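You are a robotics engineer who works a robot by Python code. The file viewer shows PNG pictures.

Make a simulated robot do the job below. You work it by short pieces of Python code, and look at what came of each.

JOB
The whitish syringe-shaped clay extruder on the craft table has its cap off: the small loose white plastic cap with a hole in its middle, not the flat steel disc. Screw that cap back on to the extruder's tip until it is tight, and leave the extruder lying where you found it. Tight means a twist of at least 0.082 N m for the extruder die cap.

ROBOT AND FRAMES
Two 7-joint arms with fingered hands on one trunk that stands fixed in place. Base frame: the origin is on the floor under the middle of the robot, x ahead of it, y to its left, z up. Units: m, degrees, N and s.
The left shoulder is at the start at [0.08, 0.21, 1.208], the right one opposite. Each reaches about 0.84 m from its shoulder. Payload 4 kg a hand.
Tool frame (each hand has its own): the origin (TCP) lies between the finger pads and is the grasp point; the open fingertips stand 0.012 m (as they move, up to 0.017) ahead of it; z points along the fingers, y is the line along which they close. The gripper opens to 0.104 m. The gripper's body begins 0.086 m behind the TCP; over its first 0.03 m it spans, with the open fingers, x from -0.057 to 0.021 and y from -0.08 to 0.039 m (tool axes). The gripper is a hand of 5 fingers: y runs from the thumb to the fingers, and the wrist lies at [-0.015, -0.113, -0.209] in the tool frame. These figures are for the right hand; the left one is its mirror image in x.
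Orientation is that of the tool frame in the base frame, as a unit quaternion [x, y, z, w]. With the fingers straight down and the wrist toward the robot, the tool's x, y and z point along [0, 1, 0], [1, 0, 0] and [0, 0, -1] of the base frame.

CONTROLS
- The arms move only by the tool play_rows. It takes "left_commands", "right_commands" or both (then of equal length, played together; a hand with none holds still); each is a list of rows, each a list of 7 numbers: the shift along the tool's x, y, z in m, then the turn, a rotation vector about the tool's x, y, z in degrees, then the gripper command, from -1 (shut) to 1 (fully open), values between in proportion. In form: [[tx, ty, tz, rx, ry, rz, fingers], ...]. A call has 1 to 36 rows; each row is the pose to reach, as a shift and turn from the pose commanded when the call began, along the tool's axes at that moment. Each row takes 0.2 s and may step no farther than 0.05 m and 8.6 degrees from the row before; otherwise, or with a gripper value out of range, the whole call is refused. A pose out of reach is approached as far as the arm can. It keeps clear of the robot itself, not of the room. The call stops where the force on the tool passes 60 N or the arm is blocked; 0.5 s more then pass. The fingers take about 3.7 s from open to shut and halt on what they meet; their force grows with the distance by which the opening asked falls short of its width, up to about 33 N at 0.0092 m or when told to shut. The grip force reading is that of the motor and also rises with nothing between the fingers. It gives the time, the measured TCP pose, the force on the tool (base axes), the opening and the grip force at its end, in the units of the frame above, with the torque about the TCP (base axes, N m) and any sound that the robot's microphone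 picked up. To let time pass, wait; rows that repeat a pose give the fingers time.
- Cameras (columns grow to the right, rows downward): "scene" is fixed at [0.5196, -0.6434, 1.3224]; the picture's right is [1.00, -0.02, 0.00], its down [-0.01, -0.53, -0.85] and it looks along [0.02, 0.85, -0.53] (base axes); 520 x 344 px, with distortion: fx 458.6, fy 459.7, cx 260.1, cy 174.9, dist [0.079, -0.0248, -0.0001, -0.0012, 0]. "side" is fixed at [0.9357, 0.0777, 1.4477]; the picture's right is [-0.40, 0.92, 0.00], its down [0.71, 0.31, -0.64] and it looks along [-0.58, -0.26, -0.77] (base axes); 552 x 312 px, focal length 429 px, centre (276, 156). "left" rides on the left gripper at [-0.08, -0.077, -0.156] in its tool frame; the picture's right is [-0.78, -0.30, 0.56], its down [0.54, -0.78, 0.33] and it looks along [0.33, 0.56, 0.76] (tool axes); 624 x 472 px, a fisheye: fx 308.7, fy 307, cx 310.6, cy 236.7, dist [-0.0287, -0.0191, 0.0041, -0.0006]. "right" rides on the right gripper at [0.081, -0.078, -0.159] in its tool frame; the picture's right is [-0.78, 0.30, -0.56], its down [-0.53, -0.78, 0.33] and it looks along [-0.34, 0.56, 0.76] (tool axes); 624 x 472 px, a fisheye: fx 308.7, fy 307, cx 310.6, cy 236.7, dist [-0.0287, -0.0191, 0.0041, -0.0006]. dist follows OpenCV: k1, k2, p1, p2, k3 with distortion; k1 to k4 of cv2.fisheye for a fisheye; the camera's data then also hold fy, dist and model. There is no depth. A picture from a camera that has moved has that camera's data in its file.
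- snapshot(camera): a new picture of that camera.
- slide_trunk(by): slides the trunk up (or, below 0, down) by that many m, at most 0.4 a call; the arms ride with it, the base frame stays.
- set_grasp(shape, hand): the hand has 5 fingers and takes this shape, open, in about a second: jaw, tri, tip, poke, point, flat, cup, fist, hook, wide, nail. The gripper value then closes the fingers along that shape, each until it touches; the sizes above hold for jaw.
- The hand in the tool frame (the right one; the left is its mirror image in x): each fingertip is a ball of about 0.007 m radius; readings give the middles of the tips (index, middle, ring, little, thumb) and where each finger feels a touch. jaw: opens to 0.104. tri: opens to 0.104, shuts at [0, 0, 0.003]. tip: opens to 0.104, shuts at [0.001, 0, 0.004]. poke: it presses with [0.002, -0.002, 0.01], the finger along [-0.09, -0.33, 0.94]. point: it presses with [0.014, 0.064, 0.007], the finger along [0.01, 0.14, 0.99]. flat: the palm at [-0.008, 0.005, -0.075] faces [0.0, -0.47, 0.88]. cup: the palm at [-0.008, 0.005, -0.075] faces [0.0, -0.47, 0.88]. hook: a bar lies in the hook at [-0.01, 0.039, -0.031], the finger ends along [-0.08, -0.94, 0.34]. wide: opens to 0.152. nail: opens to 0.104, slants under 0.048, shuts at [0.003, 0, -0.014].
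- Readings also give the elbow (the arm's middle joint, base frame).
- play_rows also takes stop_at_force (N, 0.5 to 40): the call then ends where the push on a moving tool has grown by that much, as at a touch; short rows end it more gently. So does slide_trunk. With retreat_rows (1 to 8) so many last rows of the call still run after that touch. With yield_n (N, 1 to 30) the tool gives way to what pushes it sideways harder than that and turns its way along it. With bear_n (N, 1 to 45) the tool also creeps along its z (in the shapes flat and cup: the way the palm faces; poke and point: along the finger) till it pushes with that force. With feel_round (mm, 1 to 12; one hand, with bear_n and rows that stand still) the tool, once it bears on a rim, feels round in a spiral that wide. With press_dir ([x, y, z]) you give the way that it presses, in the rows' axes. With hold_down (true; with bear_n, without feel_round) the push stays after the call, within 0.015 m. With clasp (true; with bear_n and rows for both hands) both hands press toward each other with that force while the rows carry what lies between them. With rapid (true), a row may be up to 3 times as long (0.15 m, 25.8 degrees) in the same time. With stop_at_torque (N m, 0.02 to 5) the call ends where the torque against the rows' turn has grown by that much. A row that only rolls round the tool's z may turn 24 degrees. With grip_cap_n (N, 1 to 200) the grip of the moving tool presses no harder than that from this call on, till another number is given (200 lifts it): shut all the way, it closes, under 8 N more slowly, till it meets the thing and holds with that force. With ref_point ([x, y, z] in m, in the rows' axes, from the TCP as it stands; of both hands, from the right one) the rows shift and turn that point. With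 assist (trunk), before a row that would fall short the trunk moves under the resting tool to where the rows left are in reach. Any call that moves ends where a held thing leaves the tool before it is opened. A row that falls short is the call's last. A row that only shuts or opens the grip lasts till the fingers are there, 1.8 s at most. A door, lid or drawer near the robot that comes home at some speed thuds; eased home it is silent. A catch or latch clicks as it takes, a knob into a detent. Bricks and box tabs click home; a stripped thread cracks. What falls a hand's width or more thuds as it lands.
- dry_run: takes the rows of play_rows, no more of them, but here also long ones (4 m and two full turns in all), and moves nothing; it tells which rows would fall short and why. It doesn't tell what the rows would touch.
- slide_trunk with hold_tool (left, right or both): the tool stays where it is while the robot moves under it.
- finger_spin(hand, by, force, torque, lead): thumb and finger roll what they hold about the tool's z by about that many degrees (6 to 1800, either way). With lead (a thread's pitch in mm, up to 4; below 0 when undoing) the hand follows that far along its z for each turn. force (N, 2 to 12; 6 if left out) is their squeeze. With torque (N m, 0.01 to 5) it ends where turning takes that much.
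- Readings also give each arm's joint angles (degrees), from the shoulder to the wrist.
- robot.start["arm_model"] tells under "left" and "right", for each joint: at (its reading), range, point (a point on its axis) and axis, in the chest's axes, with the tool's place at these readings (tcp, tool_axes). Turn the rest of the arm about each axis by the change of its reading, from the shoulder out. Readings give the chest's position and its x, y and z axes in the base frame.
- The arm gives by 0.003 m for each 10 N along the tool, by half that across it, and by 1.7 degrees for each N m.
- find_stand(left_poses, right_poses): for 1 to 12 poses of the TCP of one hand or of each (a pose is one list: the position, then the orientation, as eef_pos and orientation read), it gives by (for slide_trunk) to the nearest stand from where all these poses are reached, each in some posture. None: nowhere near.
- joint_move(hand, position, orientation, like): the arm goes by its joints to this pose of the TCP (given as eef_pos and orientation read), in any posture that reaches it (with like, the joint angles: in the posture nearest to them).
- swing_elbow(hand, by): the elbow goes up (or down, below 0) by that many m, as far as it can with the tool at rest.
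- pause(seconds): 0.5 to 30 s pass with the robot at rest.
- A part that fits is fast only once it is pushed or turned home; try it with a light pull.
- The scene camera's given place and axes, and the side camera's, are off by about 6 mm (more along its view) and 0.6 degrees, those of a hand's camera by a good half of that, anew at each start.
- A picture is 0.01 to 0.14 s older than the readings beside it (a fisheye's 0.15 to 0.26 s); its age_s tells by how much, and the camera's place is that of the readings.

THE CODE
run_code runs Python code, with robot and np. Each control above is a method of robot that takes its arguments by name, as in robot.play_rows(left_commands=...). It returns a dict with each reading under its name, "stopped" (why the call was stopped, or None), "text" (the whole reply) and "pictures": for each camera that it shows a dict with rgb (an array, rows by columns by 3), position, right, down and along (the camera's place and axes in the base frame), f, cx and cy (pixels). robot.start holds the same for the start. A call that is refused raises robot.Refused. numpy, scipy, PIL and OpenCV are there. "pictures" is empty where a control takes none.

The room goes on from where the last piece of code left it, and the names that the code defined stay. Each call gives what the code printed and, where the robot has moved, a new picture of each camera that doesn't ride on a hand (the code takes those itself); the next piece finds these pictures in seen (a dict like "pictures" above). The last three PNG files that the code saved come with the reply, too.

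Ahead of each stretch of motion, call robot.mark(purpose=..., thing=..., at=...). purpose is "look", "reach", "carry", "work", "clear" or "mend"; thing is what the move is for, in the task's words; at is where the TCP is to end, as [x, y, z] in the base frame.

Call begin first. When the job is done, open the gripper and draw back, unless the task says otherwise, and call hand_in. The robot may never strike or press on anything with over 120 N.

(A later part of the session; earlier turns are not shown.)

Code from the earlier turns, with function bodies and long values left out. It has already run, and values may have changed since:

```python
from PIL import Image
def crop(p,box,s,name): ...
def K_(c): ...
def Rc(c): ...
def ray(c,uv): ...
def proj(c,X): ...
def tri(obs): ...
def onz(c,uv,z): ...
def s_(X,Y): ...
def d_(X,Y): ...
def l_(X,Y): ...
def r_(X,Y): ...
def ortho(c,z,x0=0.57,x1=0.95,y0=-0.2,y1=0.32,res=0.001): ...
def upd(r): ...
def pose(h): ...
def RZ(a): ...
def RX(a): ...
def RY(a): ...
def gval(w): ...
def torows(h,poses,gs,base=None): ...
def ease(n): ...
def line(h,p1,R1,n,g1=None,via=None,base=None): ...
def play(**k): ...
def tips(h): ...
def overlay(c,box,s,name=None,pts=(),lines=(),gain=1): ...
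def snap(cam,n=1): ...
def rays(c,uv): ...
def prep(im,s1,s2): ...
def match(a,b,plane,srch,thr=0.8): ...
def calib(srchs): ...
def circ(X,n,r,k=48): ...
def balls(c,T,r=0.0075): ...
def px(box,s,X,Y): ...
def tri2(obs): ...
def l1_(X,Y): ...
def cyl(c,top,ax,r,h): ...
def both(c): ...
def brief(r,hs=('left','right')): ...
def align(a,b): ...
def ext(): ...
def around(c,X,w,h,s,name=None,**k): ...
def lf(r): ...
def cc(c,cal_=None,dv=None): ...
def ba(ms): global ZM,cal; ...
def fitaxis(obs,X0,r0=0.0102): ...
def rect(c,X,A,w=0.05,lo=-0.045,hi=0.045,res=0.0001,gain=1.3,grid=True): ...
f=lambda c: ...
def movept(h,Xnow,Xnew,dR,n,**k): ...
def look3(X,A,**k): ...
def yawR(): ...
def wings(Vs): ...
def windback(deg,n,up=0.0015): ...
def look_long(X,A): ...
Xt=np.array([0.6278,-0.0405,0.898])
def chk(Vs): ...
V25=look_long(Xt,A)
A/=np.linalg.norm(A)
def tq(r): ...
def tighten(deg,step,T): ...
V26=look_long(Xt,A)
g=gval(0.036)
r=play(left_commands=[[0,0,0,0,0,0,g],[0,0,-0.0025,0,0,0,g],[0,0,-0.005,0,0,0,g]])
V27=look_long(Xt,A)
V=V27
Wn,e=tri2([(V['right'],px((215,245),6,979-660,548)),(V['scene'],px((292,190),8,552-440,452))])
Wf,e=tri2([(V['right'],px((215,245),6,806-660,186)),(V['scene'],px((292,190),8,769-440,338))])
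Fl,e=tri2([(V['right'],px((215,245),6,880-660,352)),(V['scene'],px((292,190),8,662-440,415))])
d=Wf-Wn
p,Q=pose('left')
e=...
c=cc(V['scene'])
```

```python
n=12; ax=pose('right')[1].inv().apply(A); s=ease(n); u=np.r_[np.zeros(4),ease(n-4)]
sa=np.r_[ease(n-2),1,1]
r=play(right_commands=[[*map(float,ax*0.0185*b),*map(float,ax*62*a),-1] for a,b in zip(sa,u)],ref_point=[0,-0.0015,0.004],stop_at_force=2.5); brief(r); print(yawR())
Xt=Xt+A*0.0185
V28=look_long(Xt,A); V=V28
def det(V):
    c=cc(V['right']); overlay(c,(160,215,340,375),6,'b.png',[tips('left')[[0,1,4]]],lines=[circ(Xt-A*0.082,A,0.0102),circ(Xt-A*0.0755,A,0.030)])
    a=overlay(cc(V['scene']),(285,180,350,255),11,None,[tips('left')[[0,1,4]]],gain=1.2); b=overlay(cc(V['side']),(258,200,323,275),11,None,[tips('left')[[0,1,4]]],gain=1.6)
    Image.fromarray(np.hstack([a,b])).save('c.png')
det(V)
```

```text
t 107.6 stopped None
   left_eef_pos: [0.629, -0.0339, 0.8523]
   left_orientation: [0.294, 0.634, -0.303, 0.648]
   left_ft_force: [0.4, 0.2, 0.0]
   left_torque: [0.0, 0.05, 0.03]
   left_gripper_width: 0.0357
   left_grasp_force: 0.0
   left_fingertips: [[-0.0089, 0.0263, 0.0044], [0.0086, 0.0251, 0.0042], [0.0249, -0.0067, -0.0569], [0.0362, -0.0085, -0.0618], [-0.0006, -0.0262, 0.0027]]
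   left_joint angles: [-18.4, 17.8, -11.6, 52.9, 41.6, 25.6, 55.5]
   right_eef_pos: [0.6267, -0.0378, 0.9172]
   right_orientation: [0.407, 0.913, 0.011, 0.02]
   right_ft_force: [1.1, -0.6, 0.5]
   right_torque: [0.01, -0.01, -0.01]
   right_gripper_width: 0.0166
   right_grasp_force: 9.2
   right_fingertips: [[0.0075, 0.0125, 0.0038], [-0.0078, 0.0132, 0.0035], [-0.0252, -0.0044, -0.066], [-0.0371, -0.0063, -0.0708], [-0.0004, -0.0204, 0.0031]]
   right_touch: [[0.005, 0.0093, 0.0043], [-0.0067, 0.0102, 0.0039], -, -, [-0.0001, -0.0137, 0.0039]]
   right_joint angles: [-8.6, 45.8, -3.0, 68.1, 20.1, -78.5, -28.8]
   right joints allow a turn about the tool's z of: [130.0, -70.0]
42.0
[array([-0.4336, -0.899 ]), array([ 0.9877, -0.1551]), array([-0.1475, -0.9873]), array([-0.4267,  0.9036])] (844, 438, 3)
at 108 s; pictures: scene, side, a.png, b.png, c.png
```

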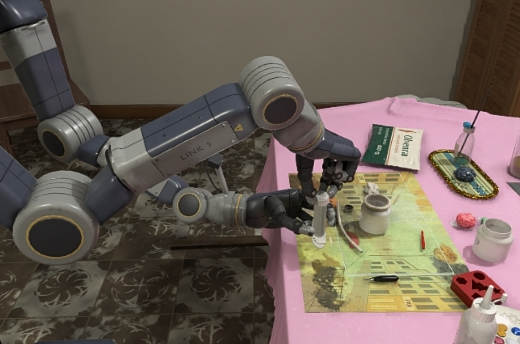

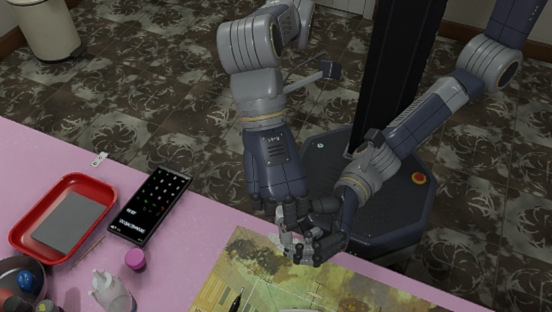

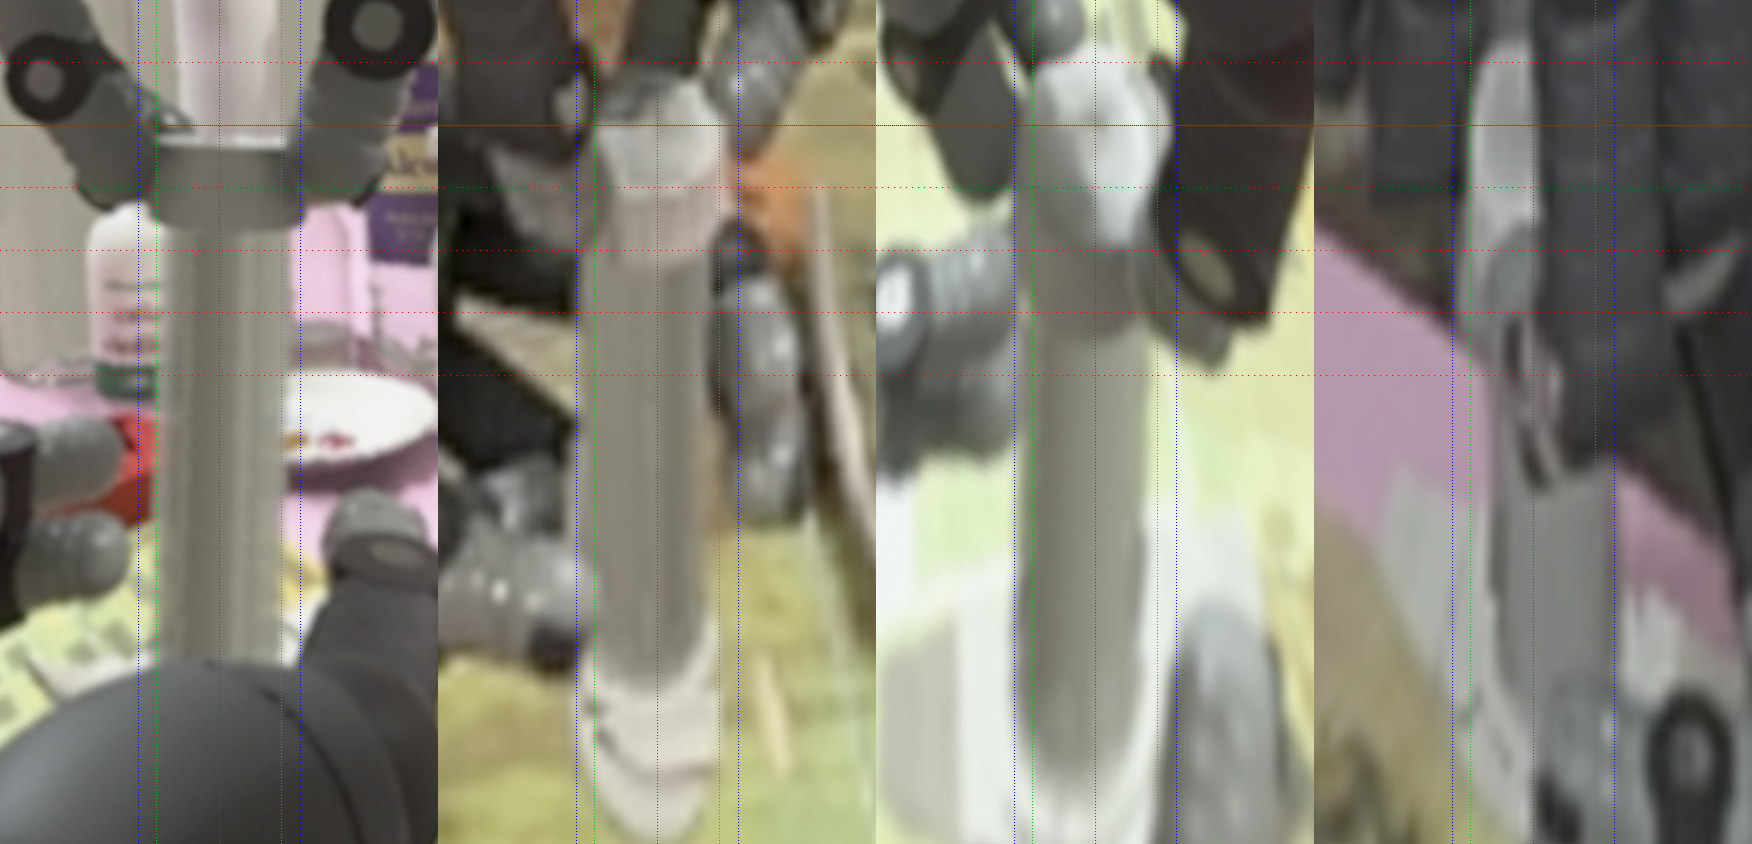

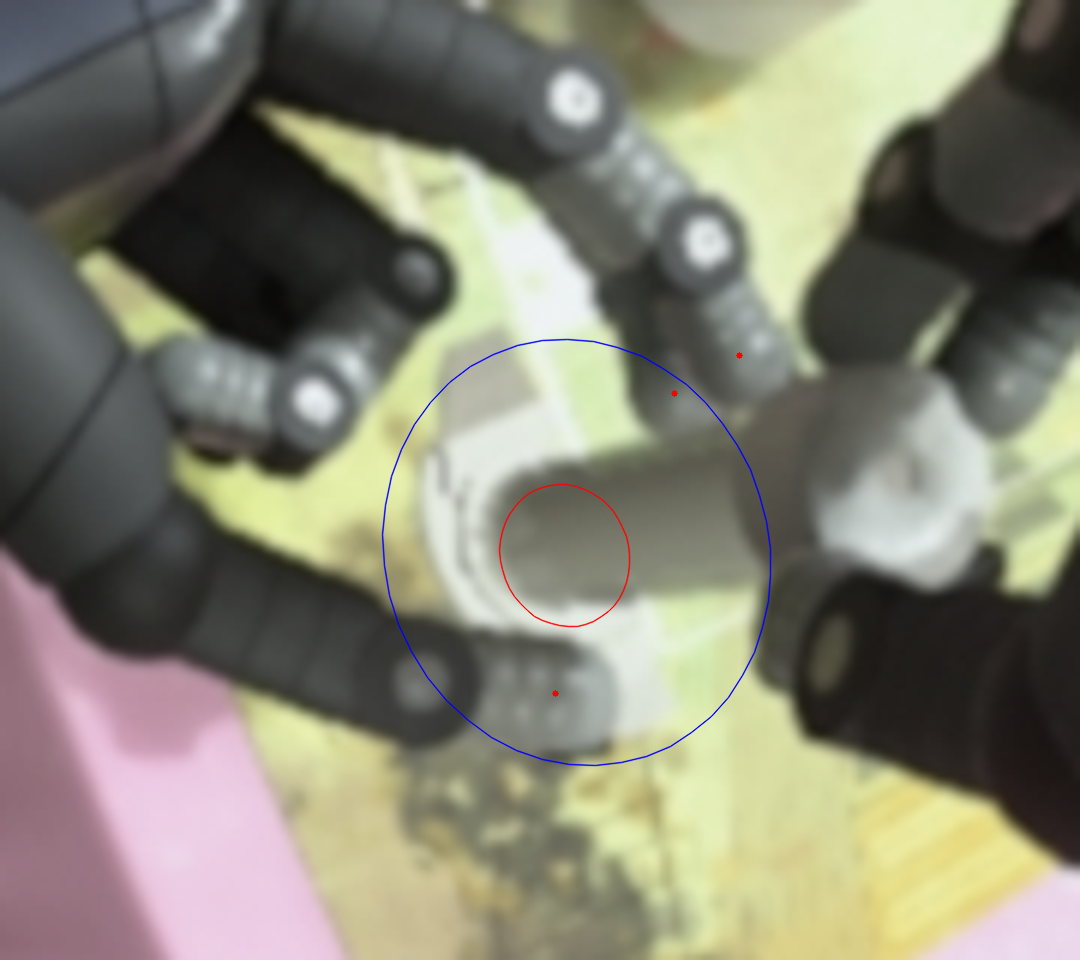

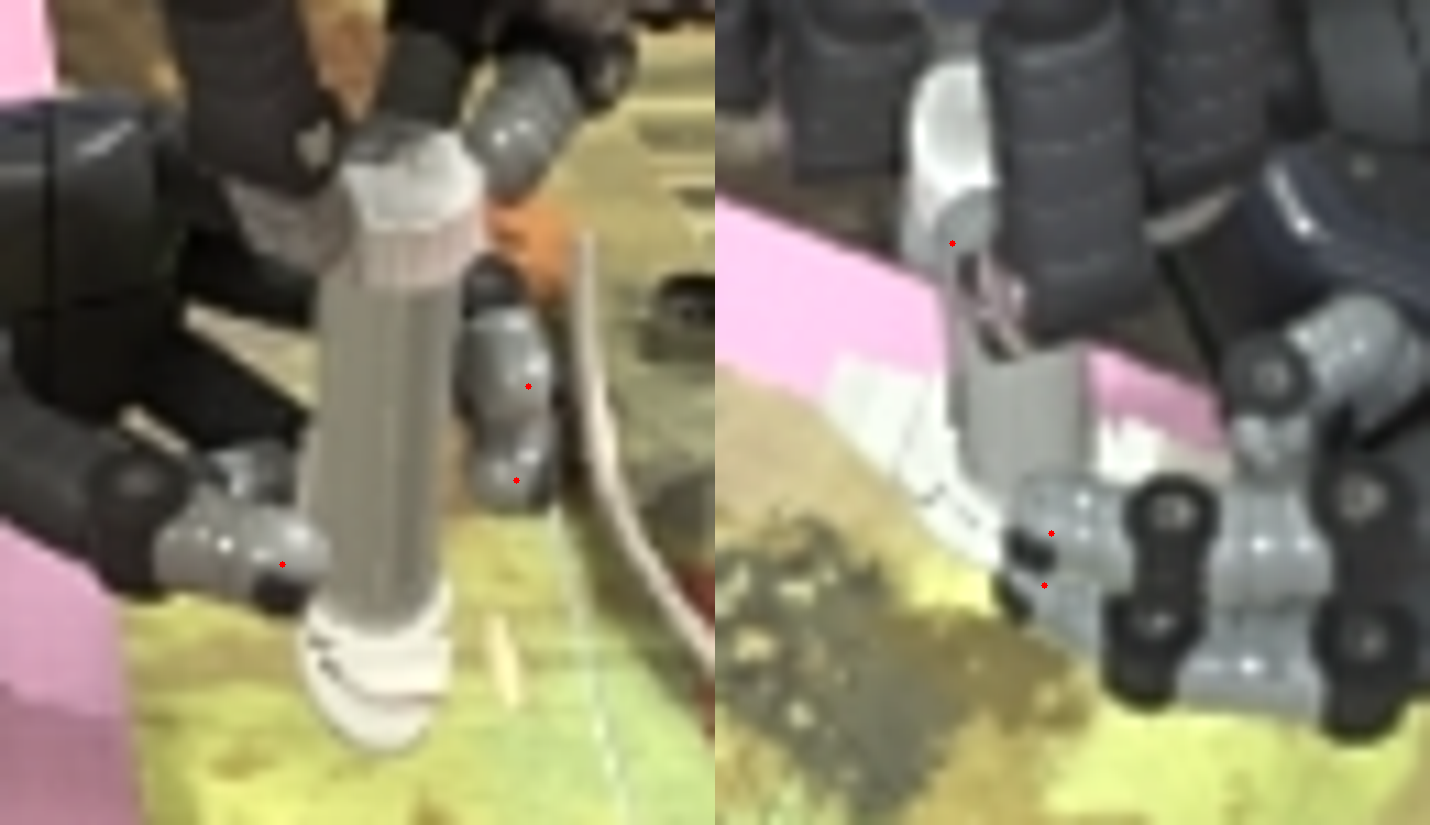

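```python
d=[0.003,-0.0003,-0.0023,0,0,0]
r=play(left_commands=[[x/2 for x in d]+[gval(0.034)],d+[gval(0.03)]]+[d+[-1]]*3,grip_cap_n=18); brief(r)
V29=look_long(Xt,A); det(V29)
```

```text
t 110.0 stopped None
   left_eef_pos: [0.6265, -0.0324, 0.8489]
   left_orientation: [0.295, 0.634, -0.302, 0.648]
   left_ft_force: [-0.5, -0.4, 0.9]
   left_mean force: [-0.68, -0.65, 0.68]
   left_torque: [0.02, -0.06, 0.01]
   left_gripper_width: 0.014
   left_grasp_force: 18.4
   left_fingertips: [[-0.0079, 0.0132, 0.0048], [0.009, 0.0144, 0.0044], [0.0241, -0.0073, -0.0631], [0.0356, -0.0067, -0.0678], [0.0, -0.0159, 0.0033]]
   left_touch: [[-0.0079, 0.0093, 0.0035], [0.0084, 0.0095, 0.0046], -, -, [-0.0003, -0.0115, 0.003]]
   left_joint angles: [-17.9, 17.5, -12.2, 52.7, 40.7, 26.1, 56.5]
   right_eef_pos: [0.6269, -0.0377, 0.9169]
   right_orientation: [0.408, 0.913, 0.012, 0.02]
   right_ft_force: [0.7, 0.0, -1.1]
   right_mean force: [0.61, 0.8, -0.77]
   right_torque: [0.02, 0.02, -0.02]
   right_gripper_width: 0.017
   right_grasp_force: 8.5
   right_fingertips: [[0.0087, 0.0127, 0.004], [-0.0076, 0.0138, 0.004], [-0.0252, -0.0044, -0.066], [-0.0371, -0.0063, -0.0708], [-0.0001, -0.0193, 0.003]]
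   right_touch: [[0.0068, 0.0096, 0.0063], [-0.007, 0.0104, 0.0039], -, -, [0.0003, -0.0138, 0.0039]]
   right_joint angles: [-8.6, 45.8, -3.0, 68.1, 20.1, -78.5, -28.8]
   left joints allow a turn about the tool's z of: [50.0, -10.0]
[array([-0.4369, -0.8974]), array([ 0.9877, -0.1551]), array([-0.1493, -0.9871]), array([-0.4267,  0.9036])] (844, 438, 3)
at 110 s; pictures: scene, side, a.png, b.png, c.png
```

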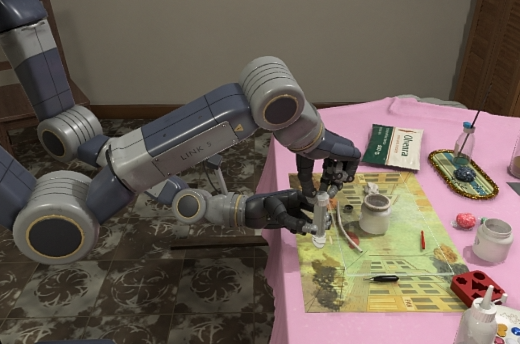

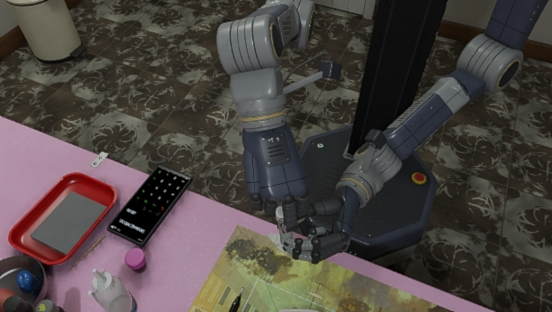

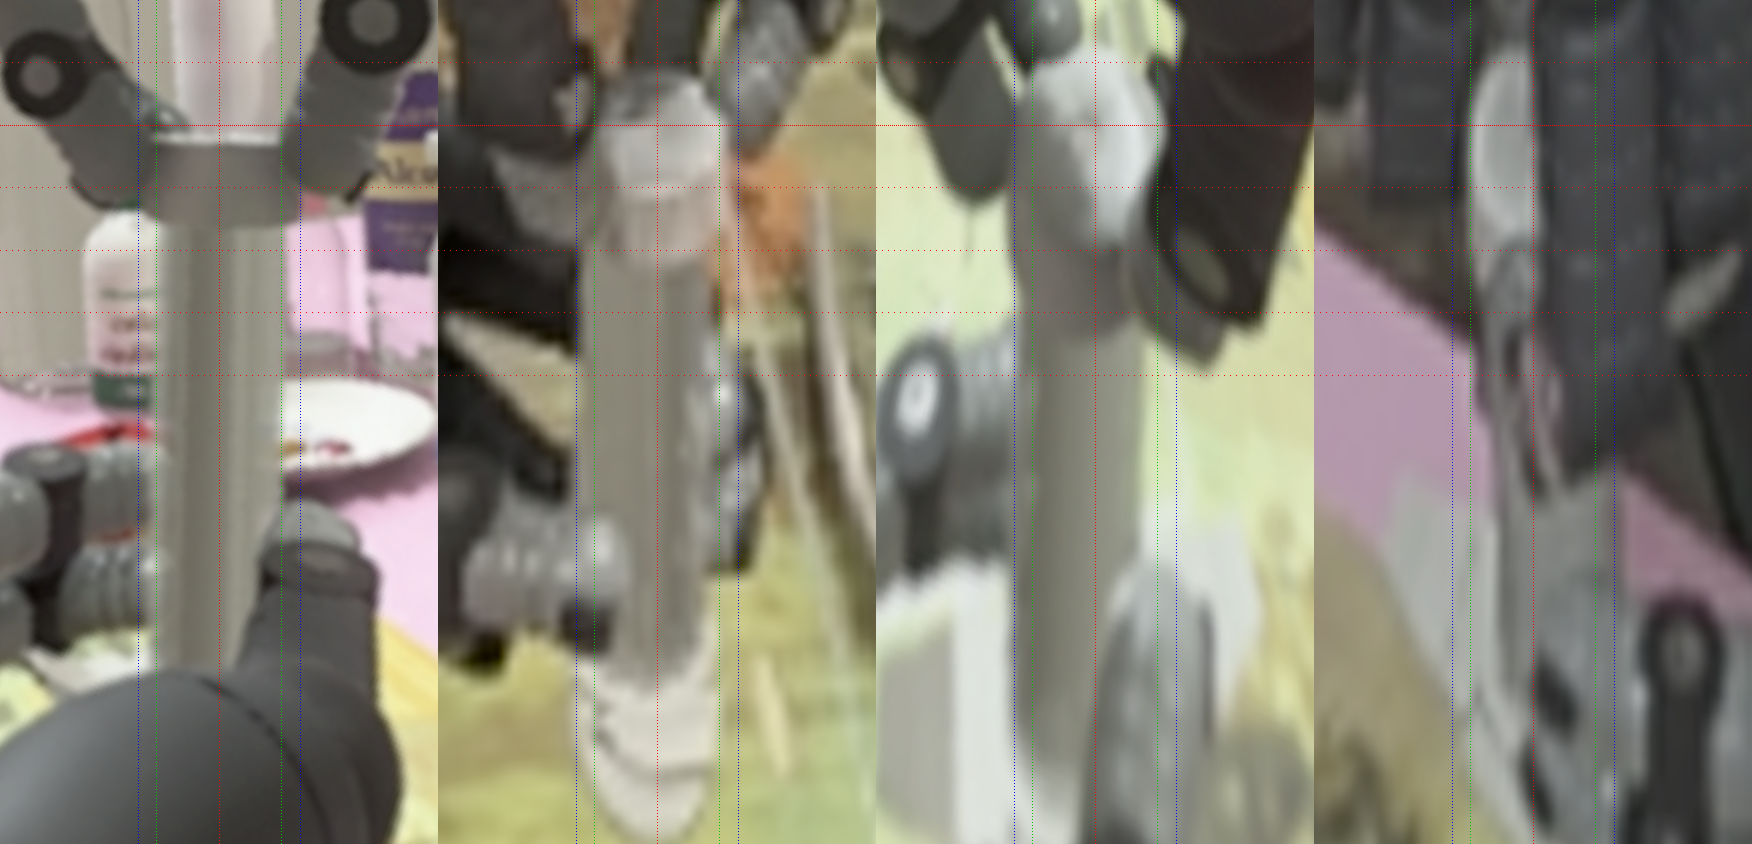

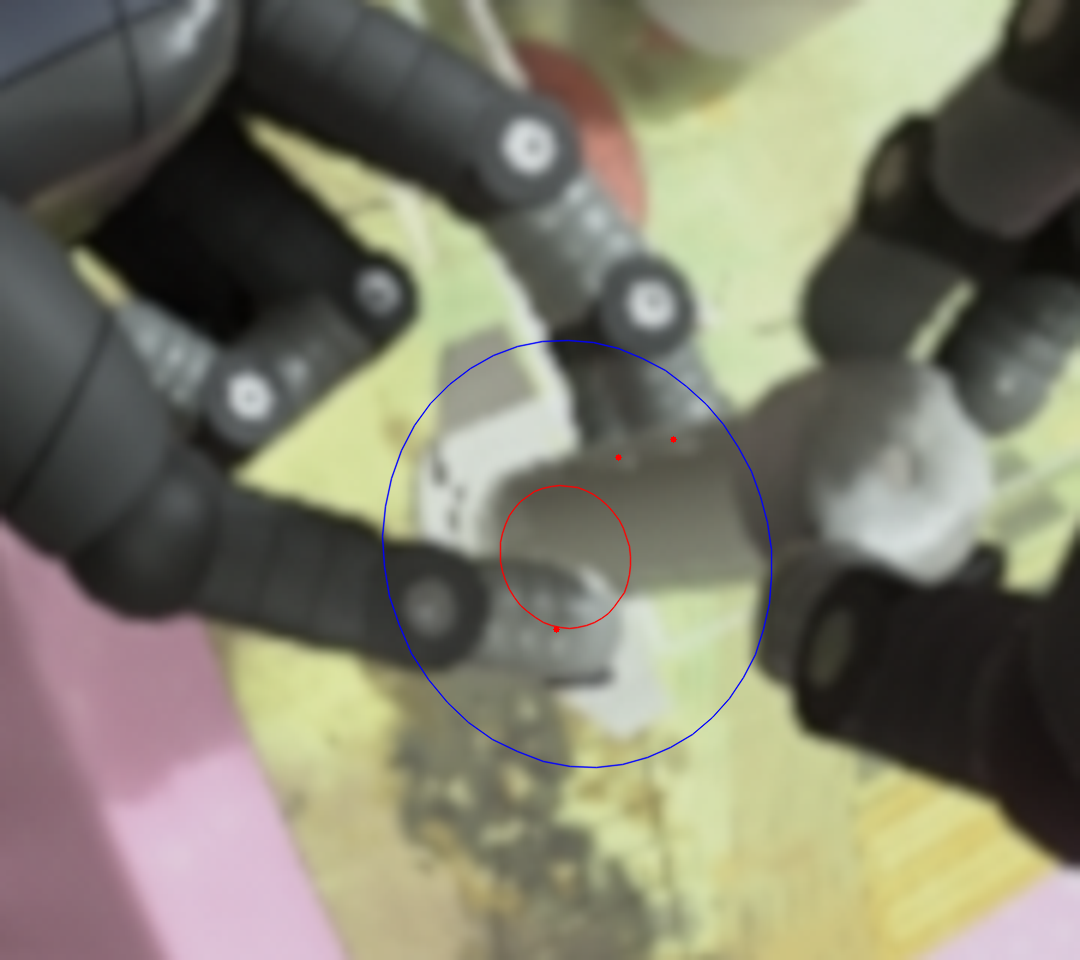

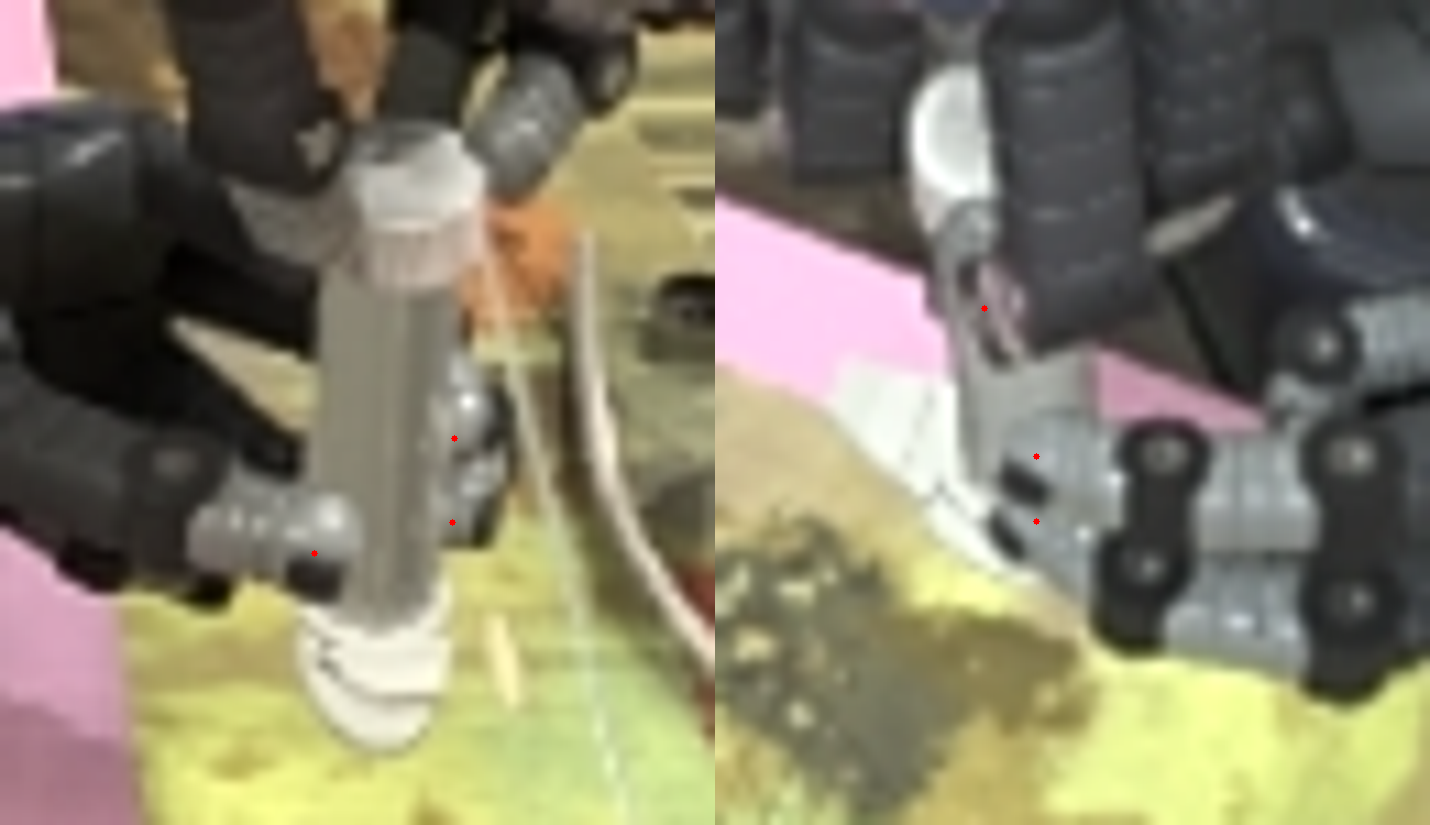

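```python
A=np.array([0.005,-0.075,1]);A/=np.linalg.norm(A)
robot.mark(purpose='work',thing='extruder die cap',at=pose('right')[0].tolist())
r=play(right_commands=[[0,0,0.0003,0,0,0,-1]]*2,grip_cap_n=19); tq(r); print(r['right_grasp_force'],r['right_touch'])
r=tighten(20,2,0.11); brief(r,['right']); tq(r)
V30=look_long(Xt,A); det(V30)
```

```text
t 110.9 yaw 41.9 Tz R 0.03 L -0.01 F [0.2, 0.1, -0.8] [-1.2, -0.8, 0.6] None
110.9 0.014 18.2 [[-0.0079, 0.0132, 0.0048], [0.0092, 0.014, 0.0031], [0.0, -0.0159, 0.0033]] [[-0.0087, 0.0091, 0.0029], [0.0083, 0.0098, 0.0039], None, None, [0.0002, -0.0109, 0.0029]]
15.0 [[0.0064, 0.0101, 0.005], [-0.0067, 0.01, 0.0049], None, None, [0.0014, -0.0138, 0.004]]
t 113.9 stopped None
   right_eef_pos: [0.6284, -0.0397, 0.9169]
   right_orientation: [0.557, 0.83, 0.001, 0.013]
   right_ft_force: [0.8, 0.6, 0.1]
   right_torque: [0.02, -0.04, 0.12]
   right_gripper_width: 0.015
   right_grasp_force: 19.0
   right_fingertips: [[0.0088, 0.0122, 0.0046], [-0.0087, 0.015, 0.0034], [-0.0252, -0.0044, -0.066], [-0.0371, -0.0063, -0.0708], [0.0004, -0.0177, 0.0025]]
   right_touch: [[0.0069, 0.0091, 0.0033], [-0.0074, 0.0112, 0.0043], -, -, [-0.0015, -0.0131, 0.0031]]
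   right_joint angles: [-12.8, 44.2, -3.5, 71.5, 5.3, -77.6, -6.0]
   right joints allow a turn about the tool's z of: [100.0, -80.0]
t 113.9 yaw 22.3 Tz R 0.12 L -0.07 F [0.8, 0.6, 0.1] [-0.8, -0.6, 0.6] None
113.9 0.0141 17.5 [[-0.0079, 0.0153, 0.0038], [0.0084, 0.0152, 0.0037], [0.0, -0.0159, 0.0033]] [[-0.0083, 0.0088, 0.0032], [0.0086, 0.0103, 0.0044], None, None, [-0.0005, -0.0106, 0.0026]]
[array([-0.4444, -0.8935]), array([ 0.9837, -0.1791]), array([-0.4904, -0.8693]), array([-0.4683,  0.8809])] (844, 438, 3)
at 114 s; pictures: scene, side, a.png, b.png, c.png
```

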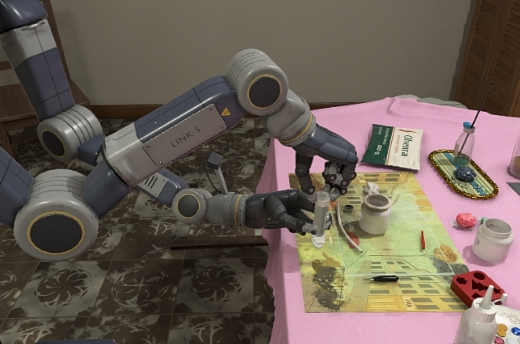

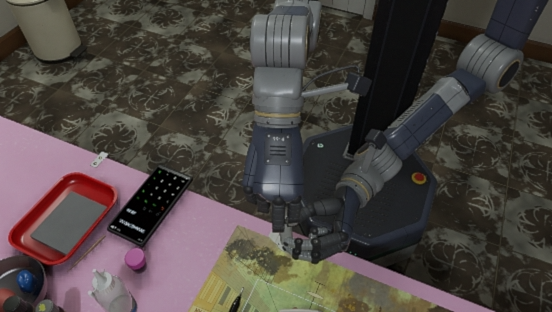

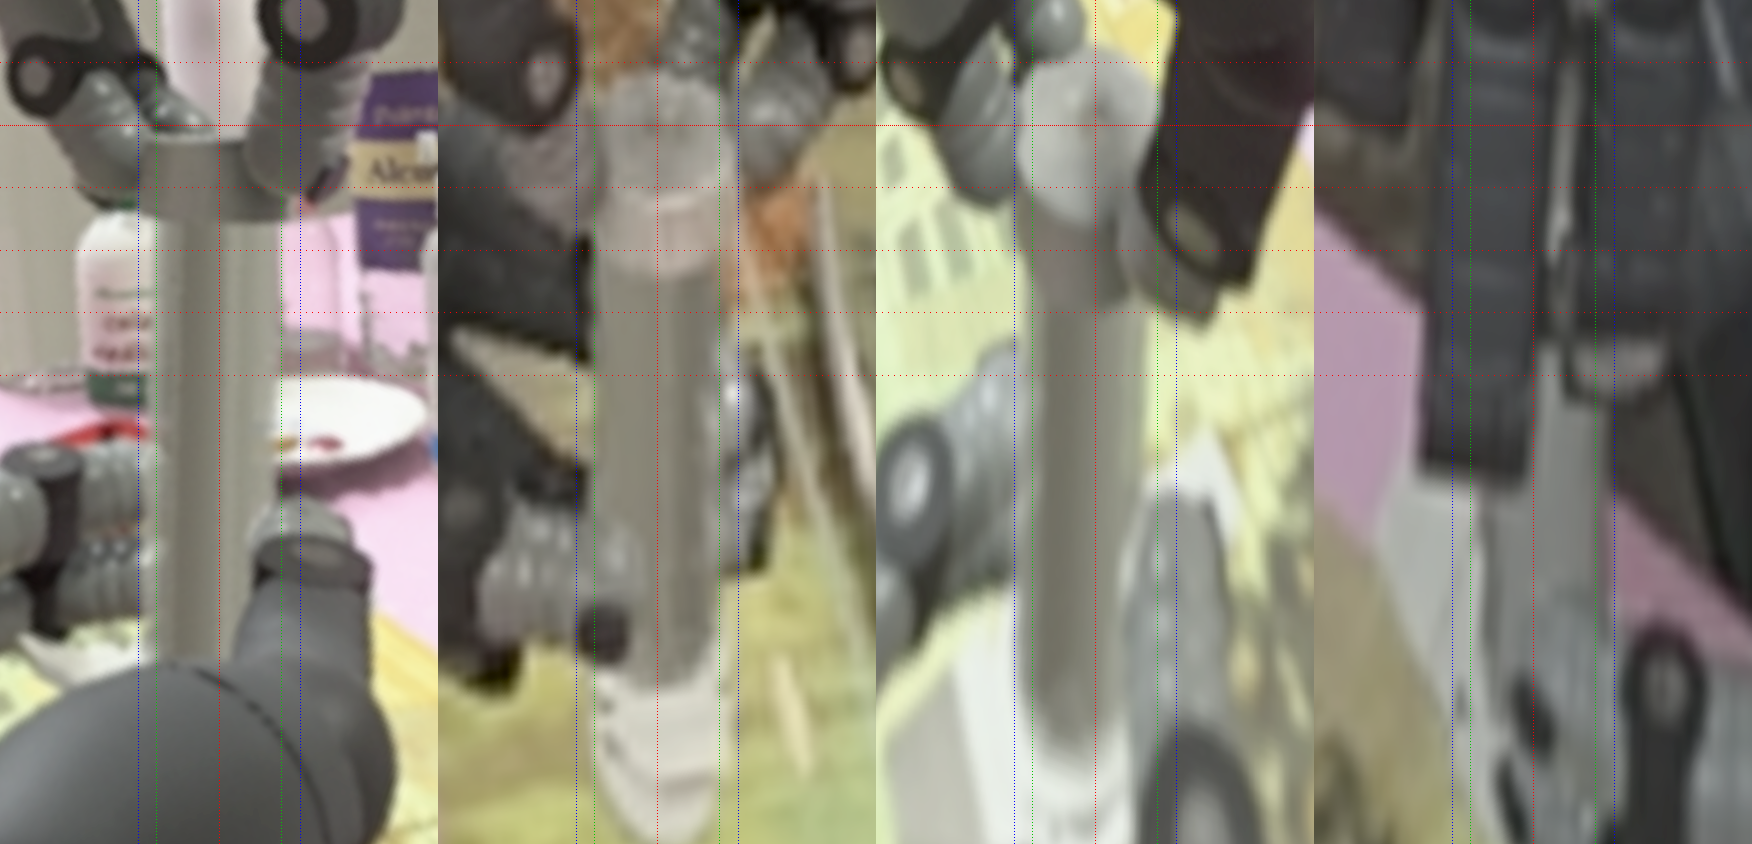

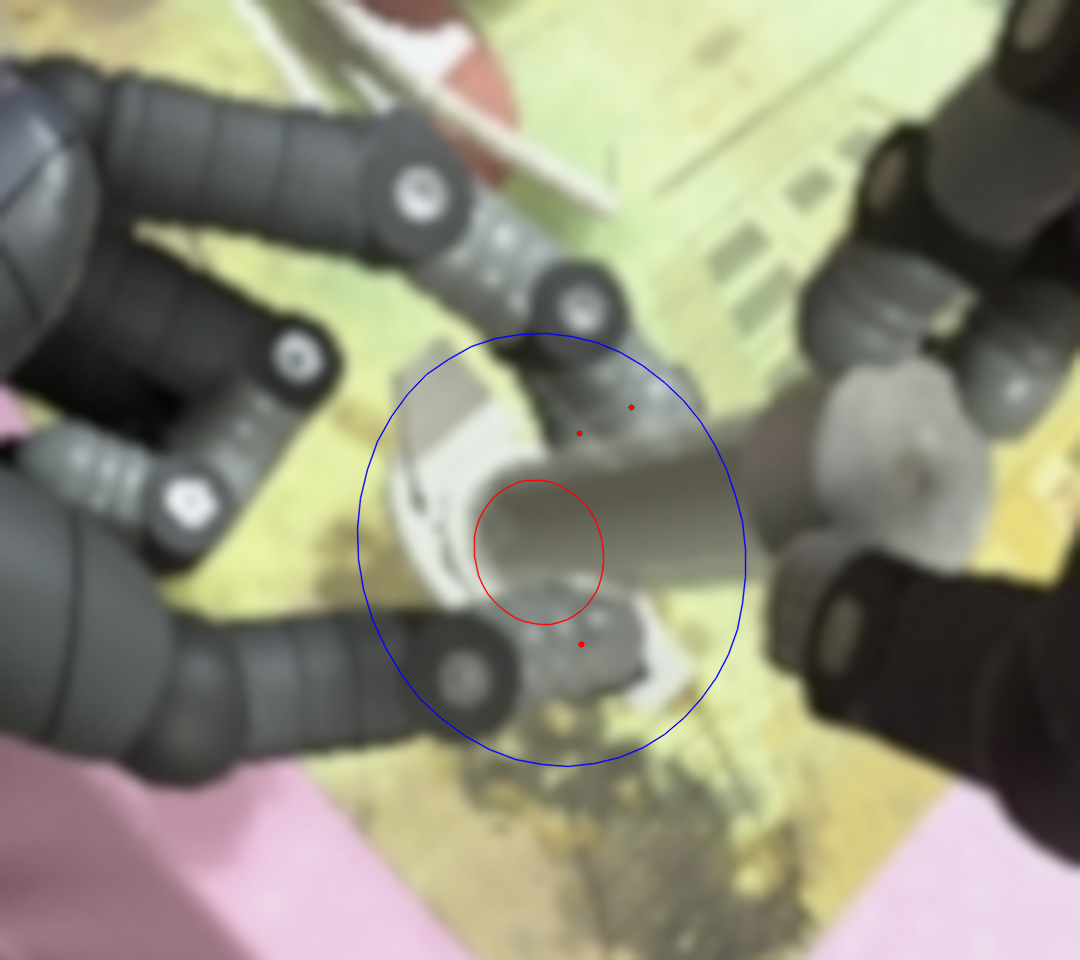

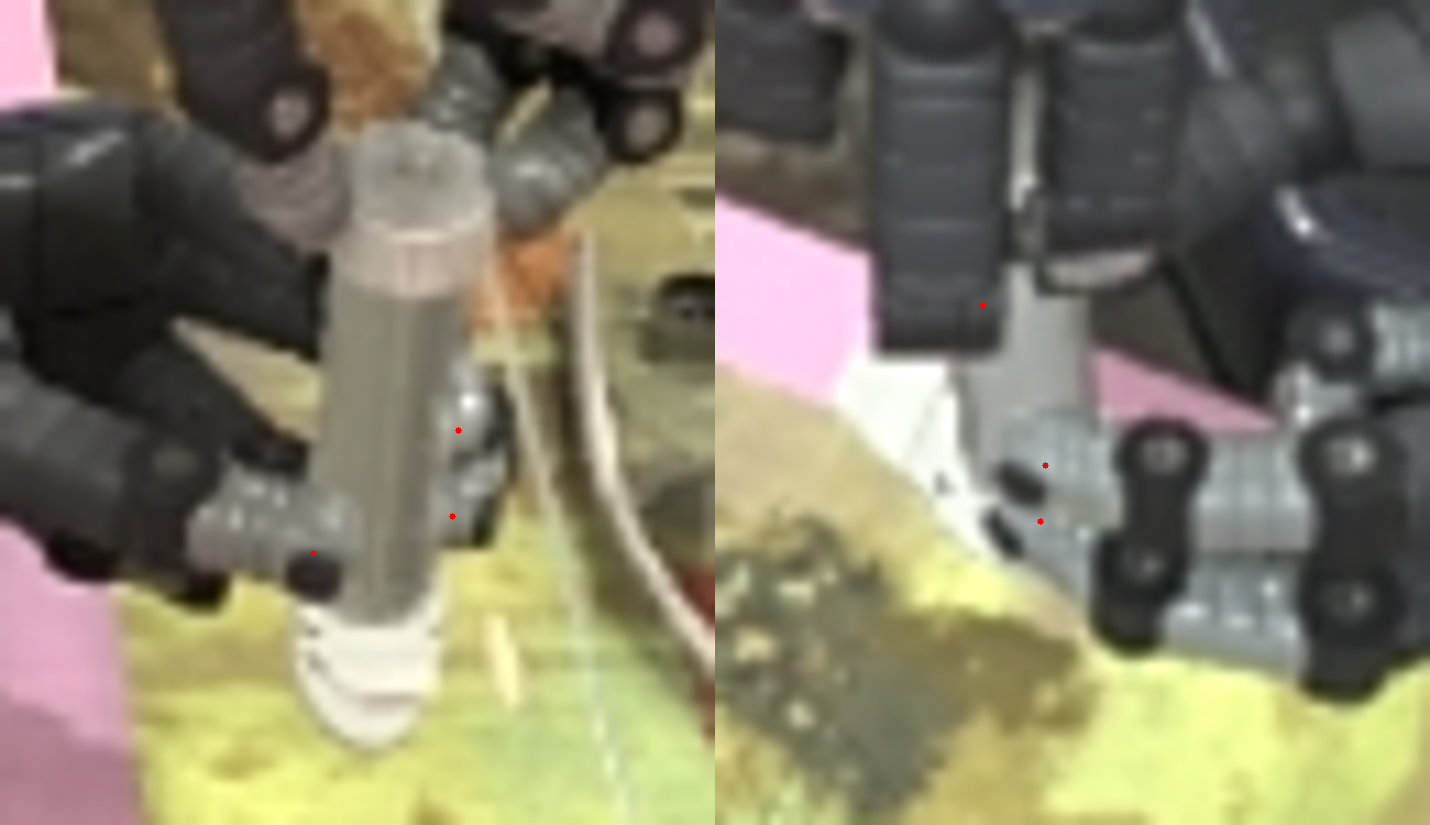

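```python
def twist(n):
    T=[]
    for i in range(n):
        r=upd(robot.pause(seconds=0.5)); T.append((np.dot(r['right_torque'],A),-np.dot(r['left_torque'],A)))
    T=np.array(T); print(np.round(T.T,3),'mean',T.mean().round(3),'+-',(T.std(ddof=1)/np.sqrt(T.size)).round(3)); lf(r); return T
T=twist(3)
```

```text
[[0.111 0.12  0.094]
 [0.139 0.12  0.077]] mean 0.11 +- 0.009
115.4 0.0141 18.1 [[-0.0097, 0.014, 0.0039], [0.0084, 0.0152, 0.0037], [0.0001, -0.0151, 0.003]] [[-0.0083, 0.0088, 0.0044], [0.0095, 0.012, 0.0035], None, None, [0.0004, -0.011, 0.0025]]
at 115 s; pictures: scene, side
```

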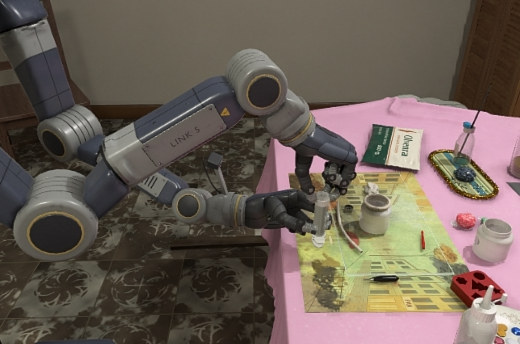

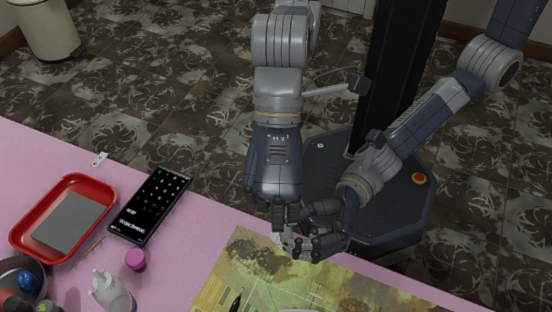

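```python
r=tighten(4,1.33,0.04); tq(r); print([l for l in r['text'].split('\n') if 'sound' in l or 'hear' in l])
T=twist(2)
V31=look_long(Xt,A); det(V31)
```

```text
t 116.4 yaw 17.8 Tz R 0.13 L -0.08 F [0.4, 0.4, -0.2] [-1.4, -1.1, 0.5] None
116.4 0.0141 17.9 [[-0.0097, 0.014, 0.0039], [0.0084, 0.0152, 0.0037], [0.0002, -0.0147, 0.0024]] [[-0.0089, 0.0105, 0.0038], [0.0088, 0.0108, 0.004], None, None, [-0.0005, -0.0097, 0.0031]]
[]
[[0.145 0.123]
 [0.119 0.097]] mean 0.121 +- 0.01
117.4 0.0141 18.1 [[-0.0097, 0.014, 0.0039], [0.0084, 0.0152, 0.0037], [-0.0003, -0.0146, 0.0031]] [[-0.0083, 0.0111, 0.0038], [0.0091, 0.0113, 0.0041], None, None, [-0.0009, -0.0093, 0.0029]]
[array([-0.445 , -0.8932]), array([ 0.9837, -0.1791]), array([-0.5613, -0.8255]), array([-0.4683,  0.8809])] (844, 438, 3)
at 117 s; pictures: scene, side, a.png, b.png, c.png
```

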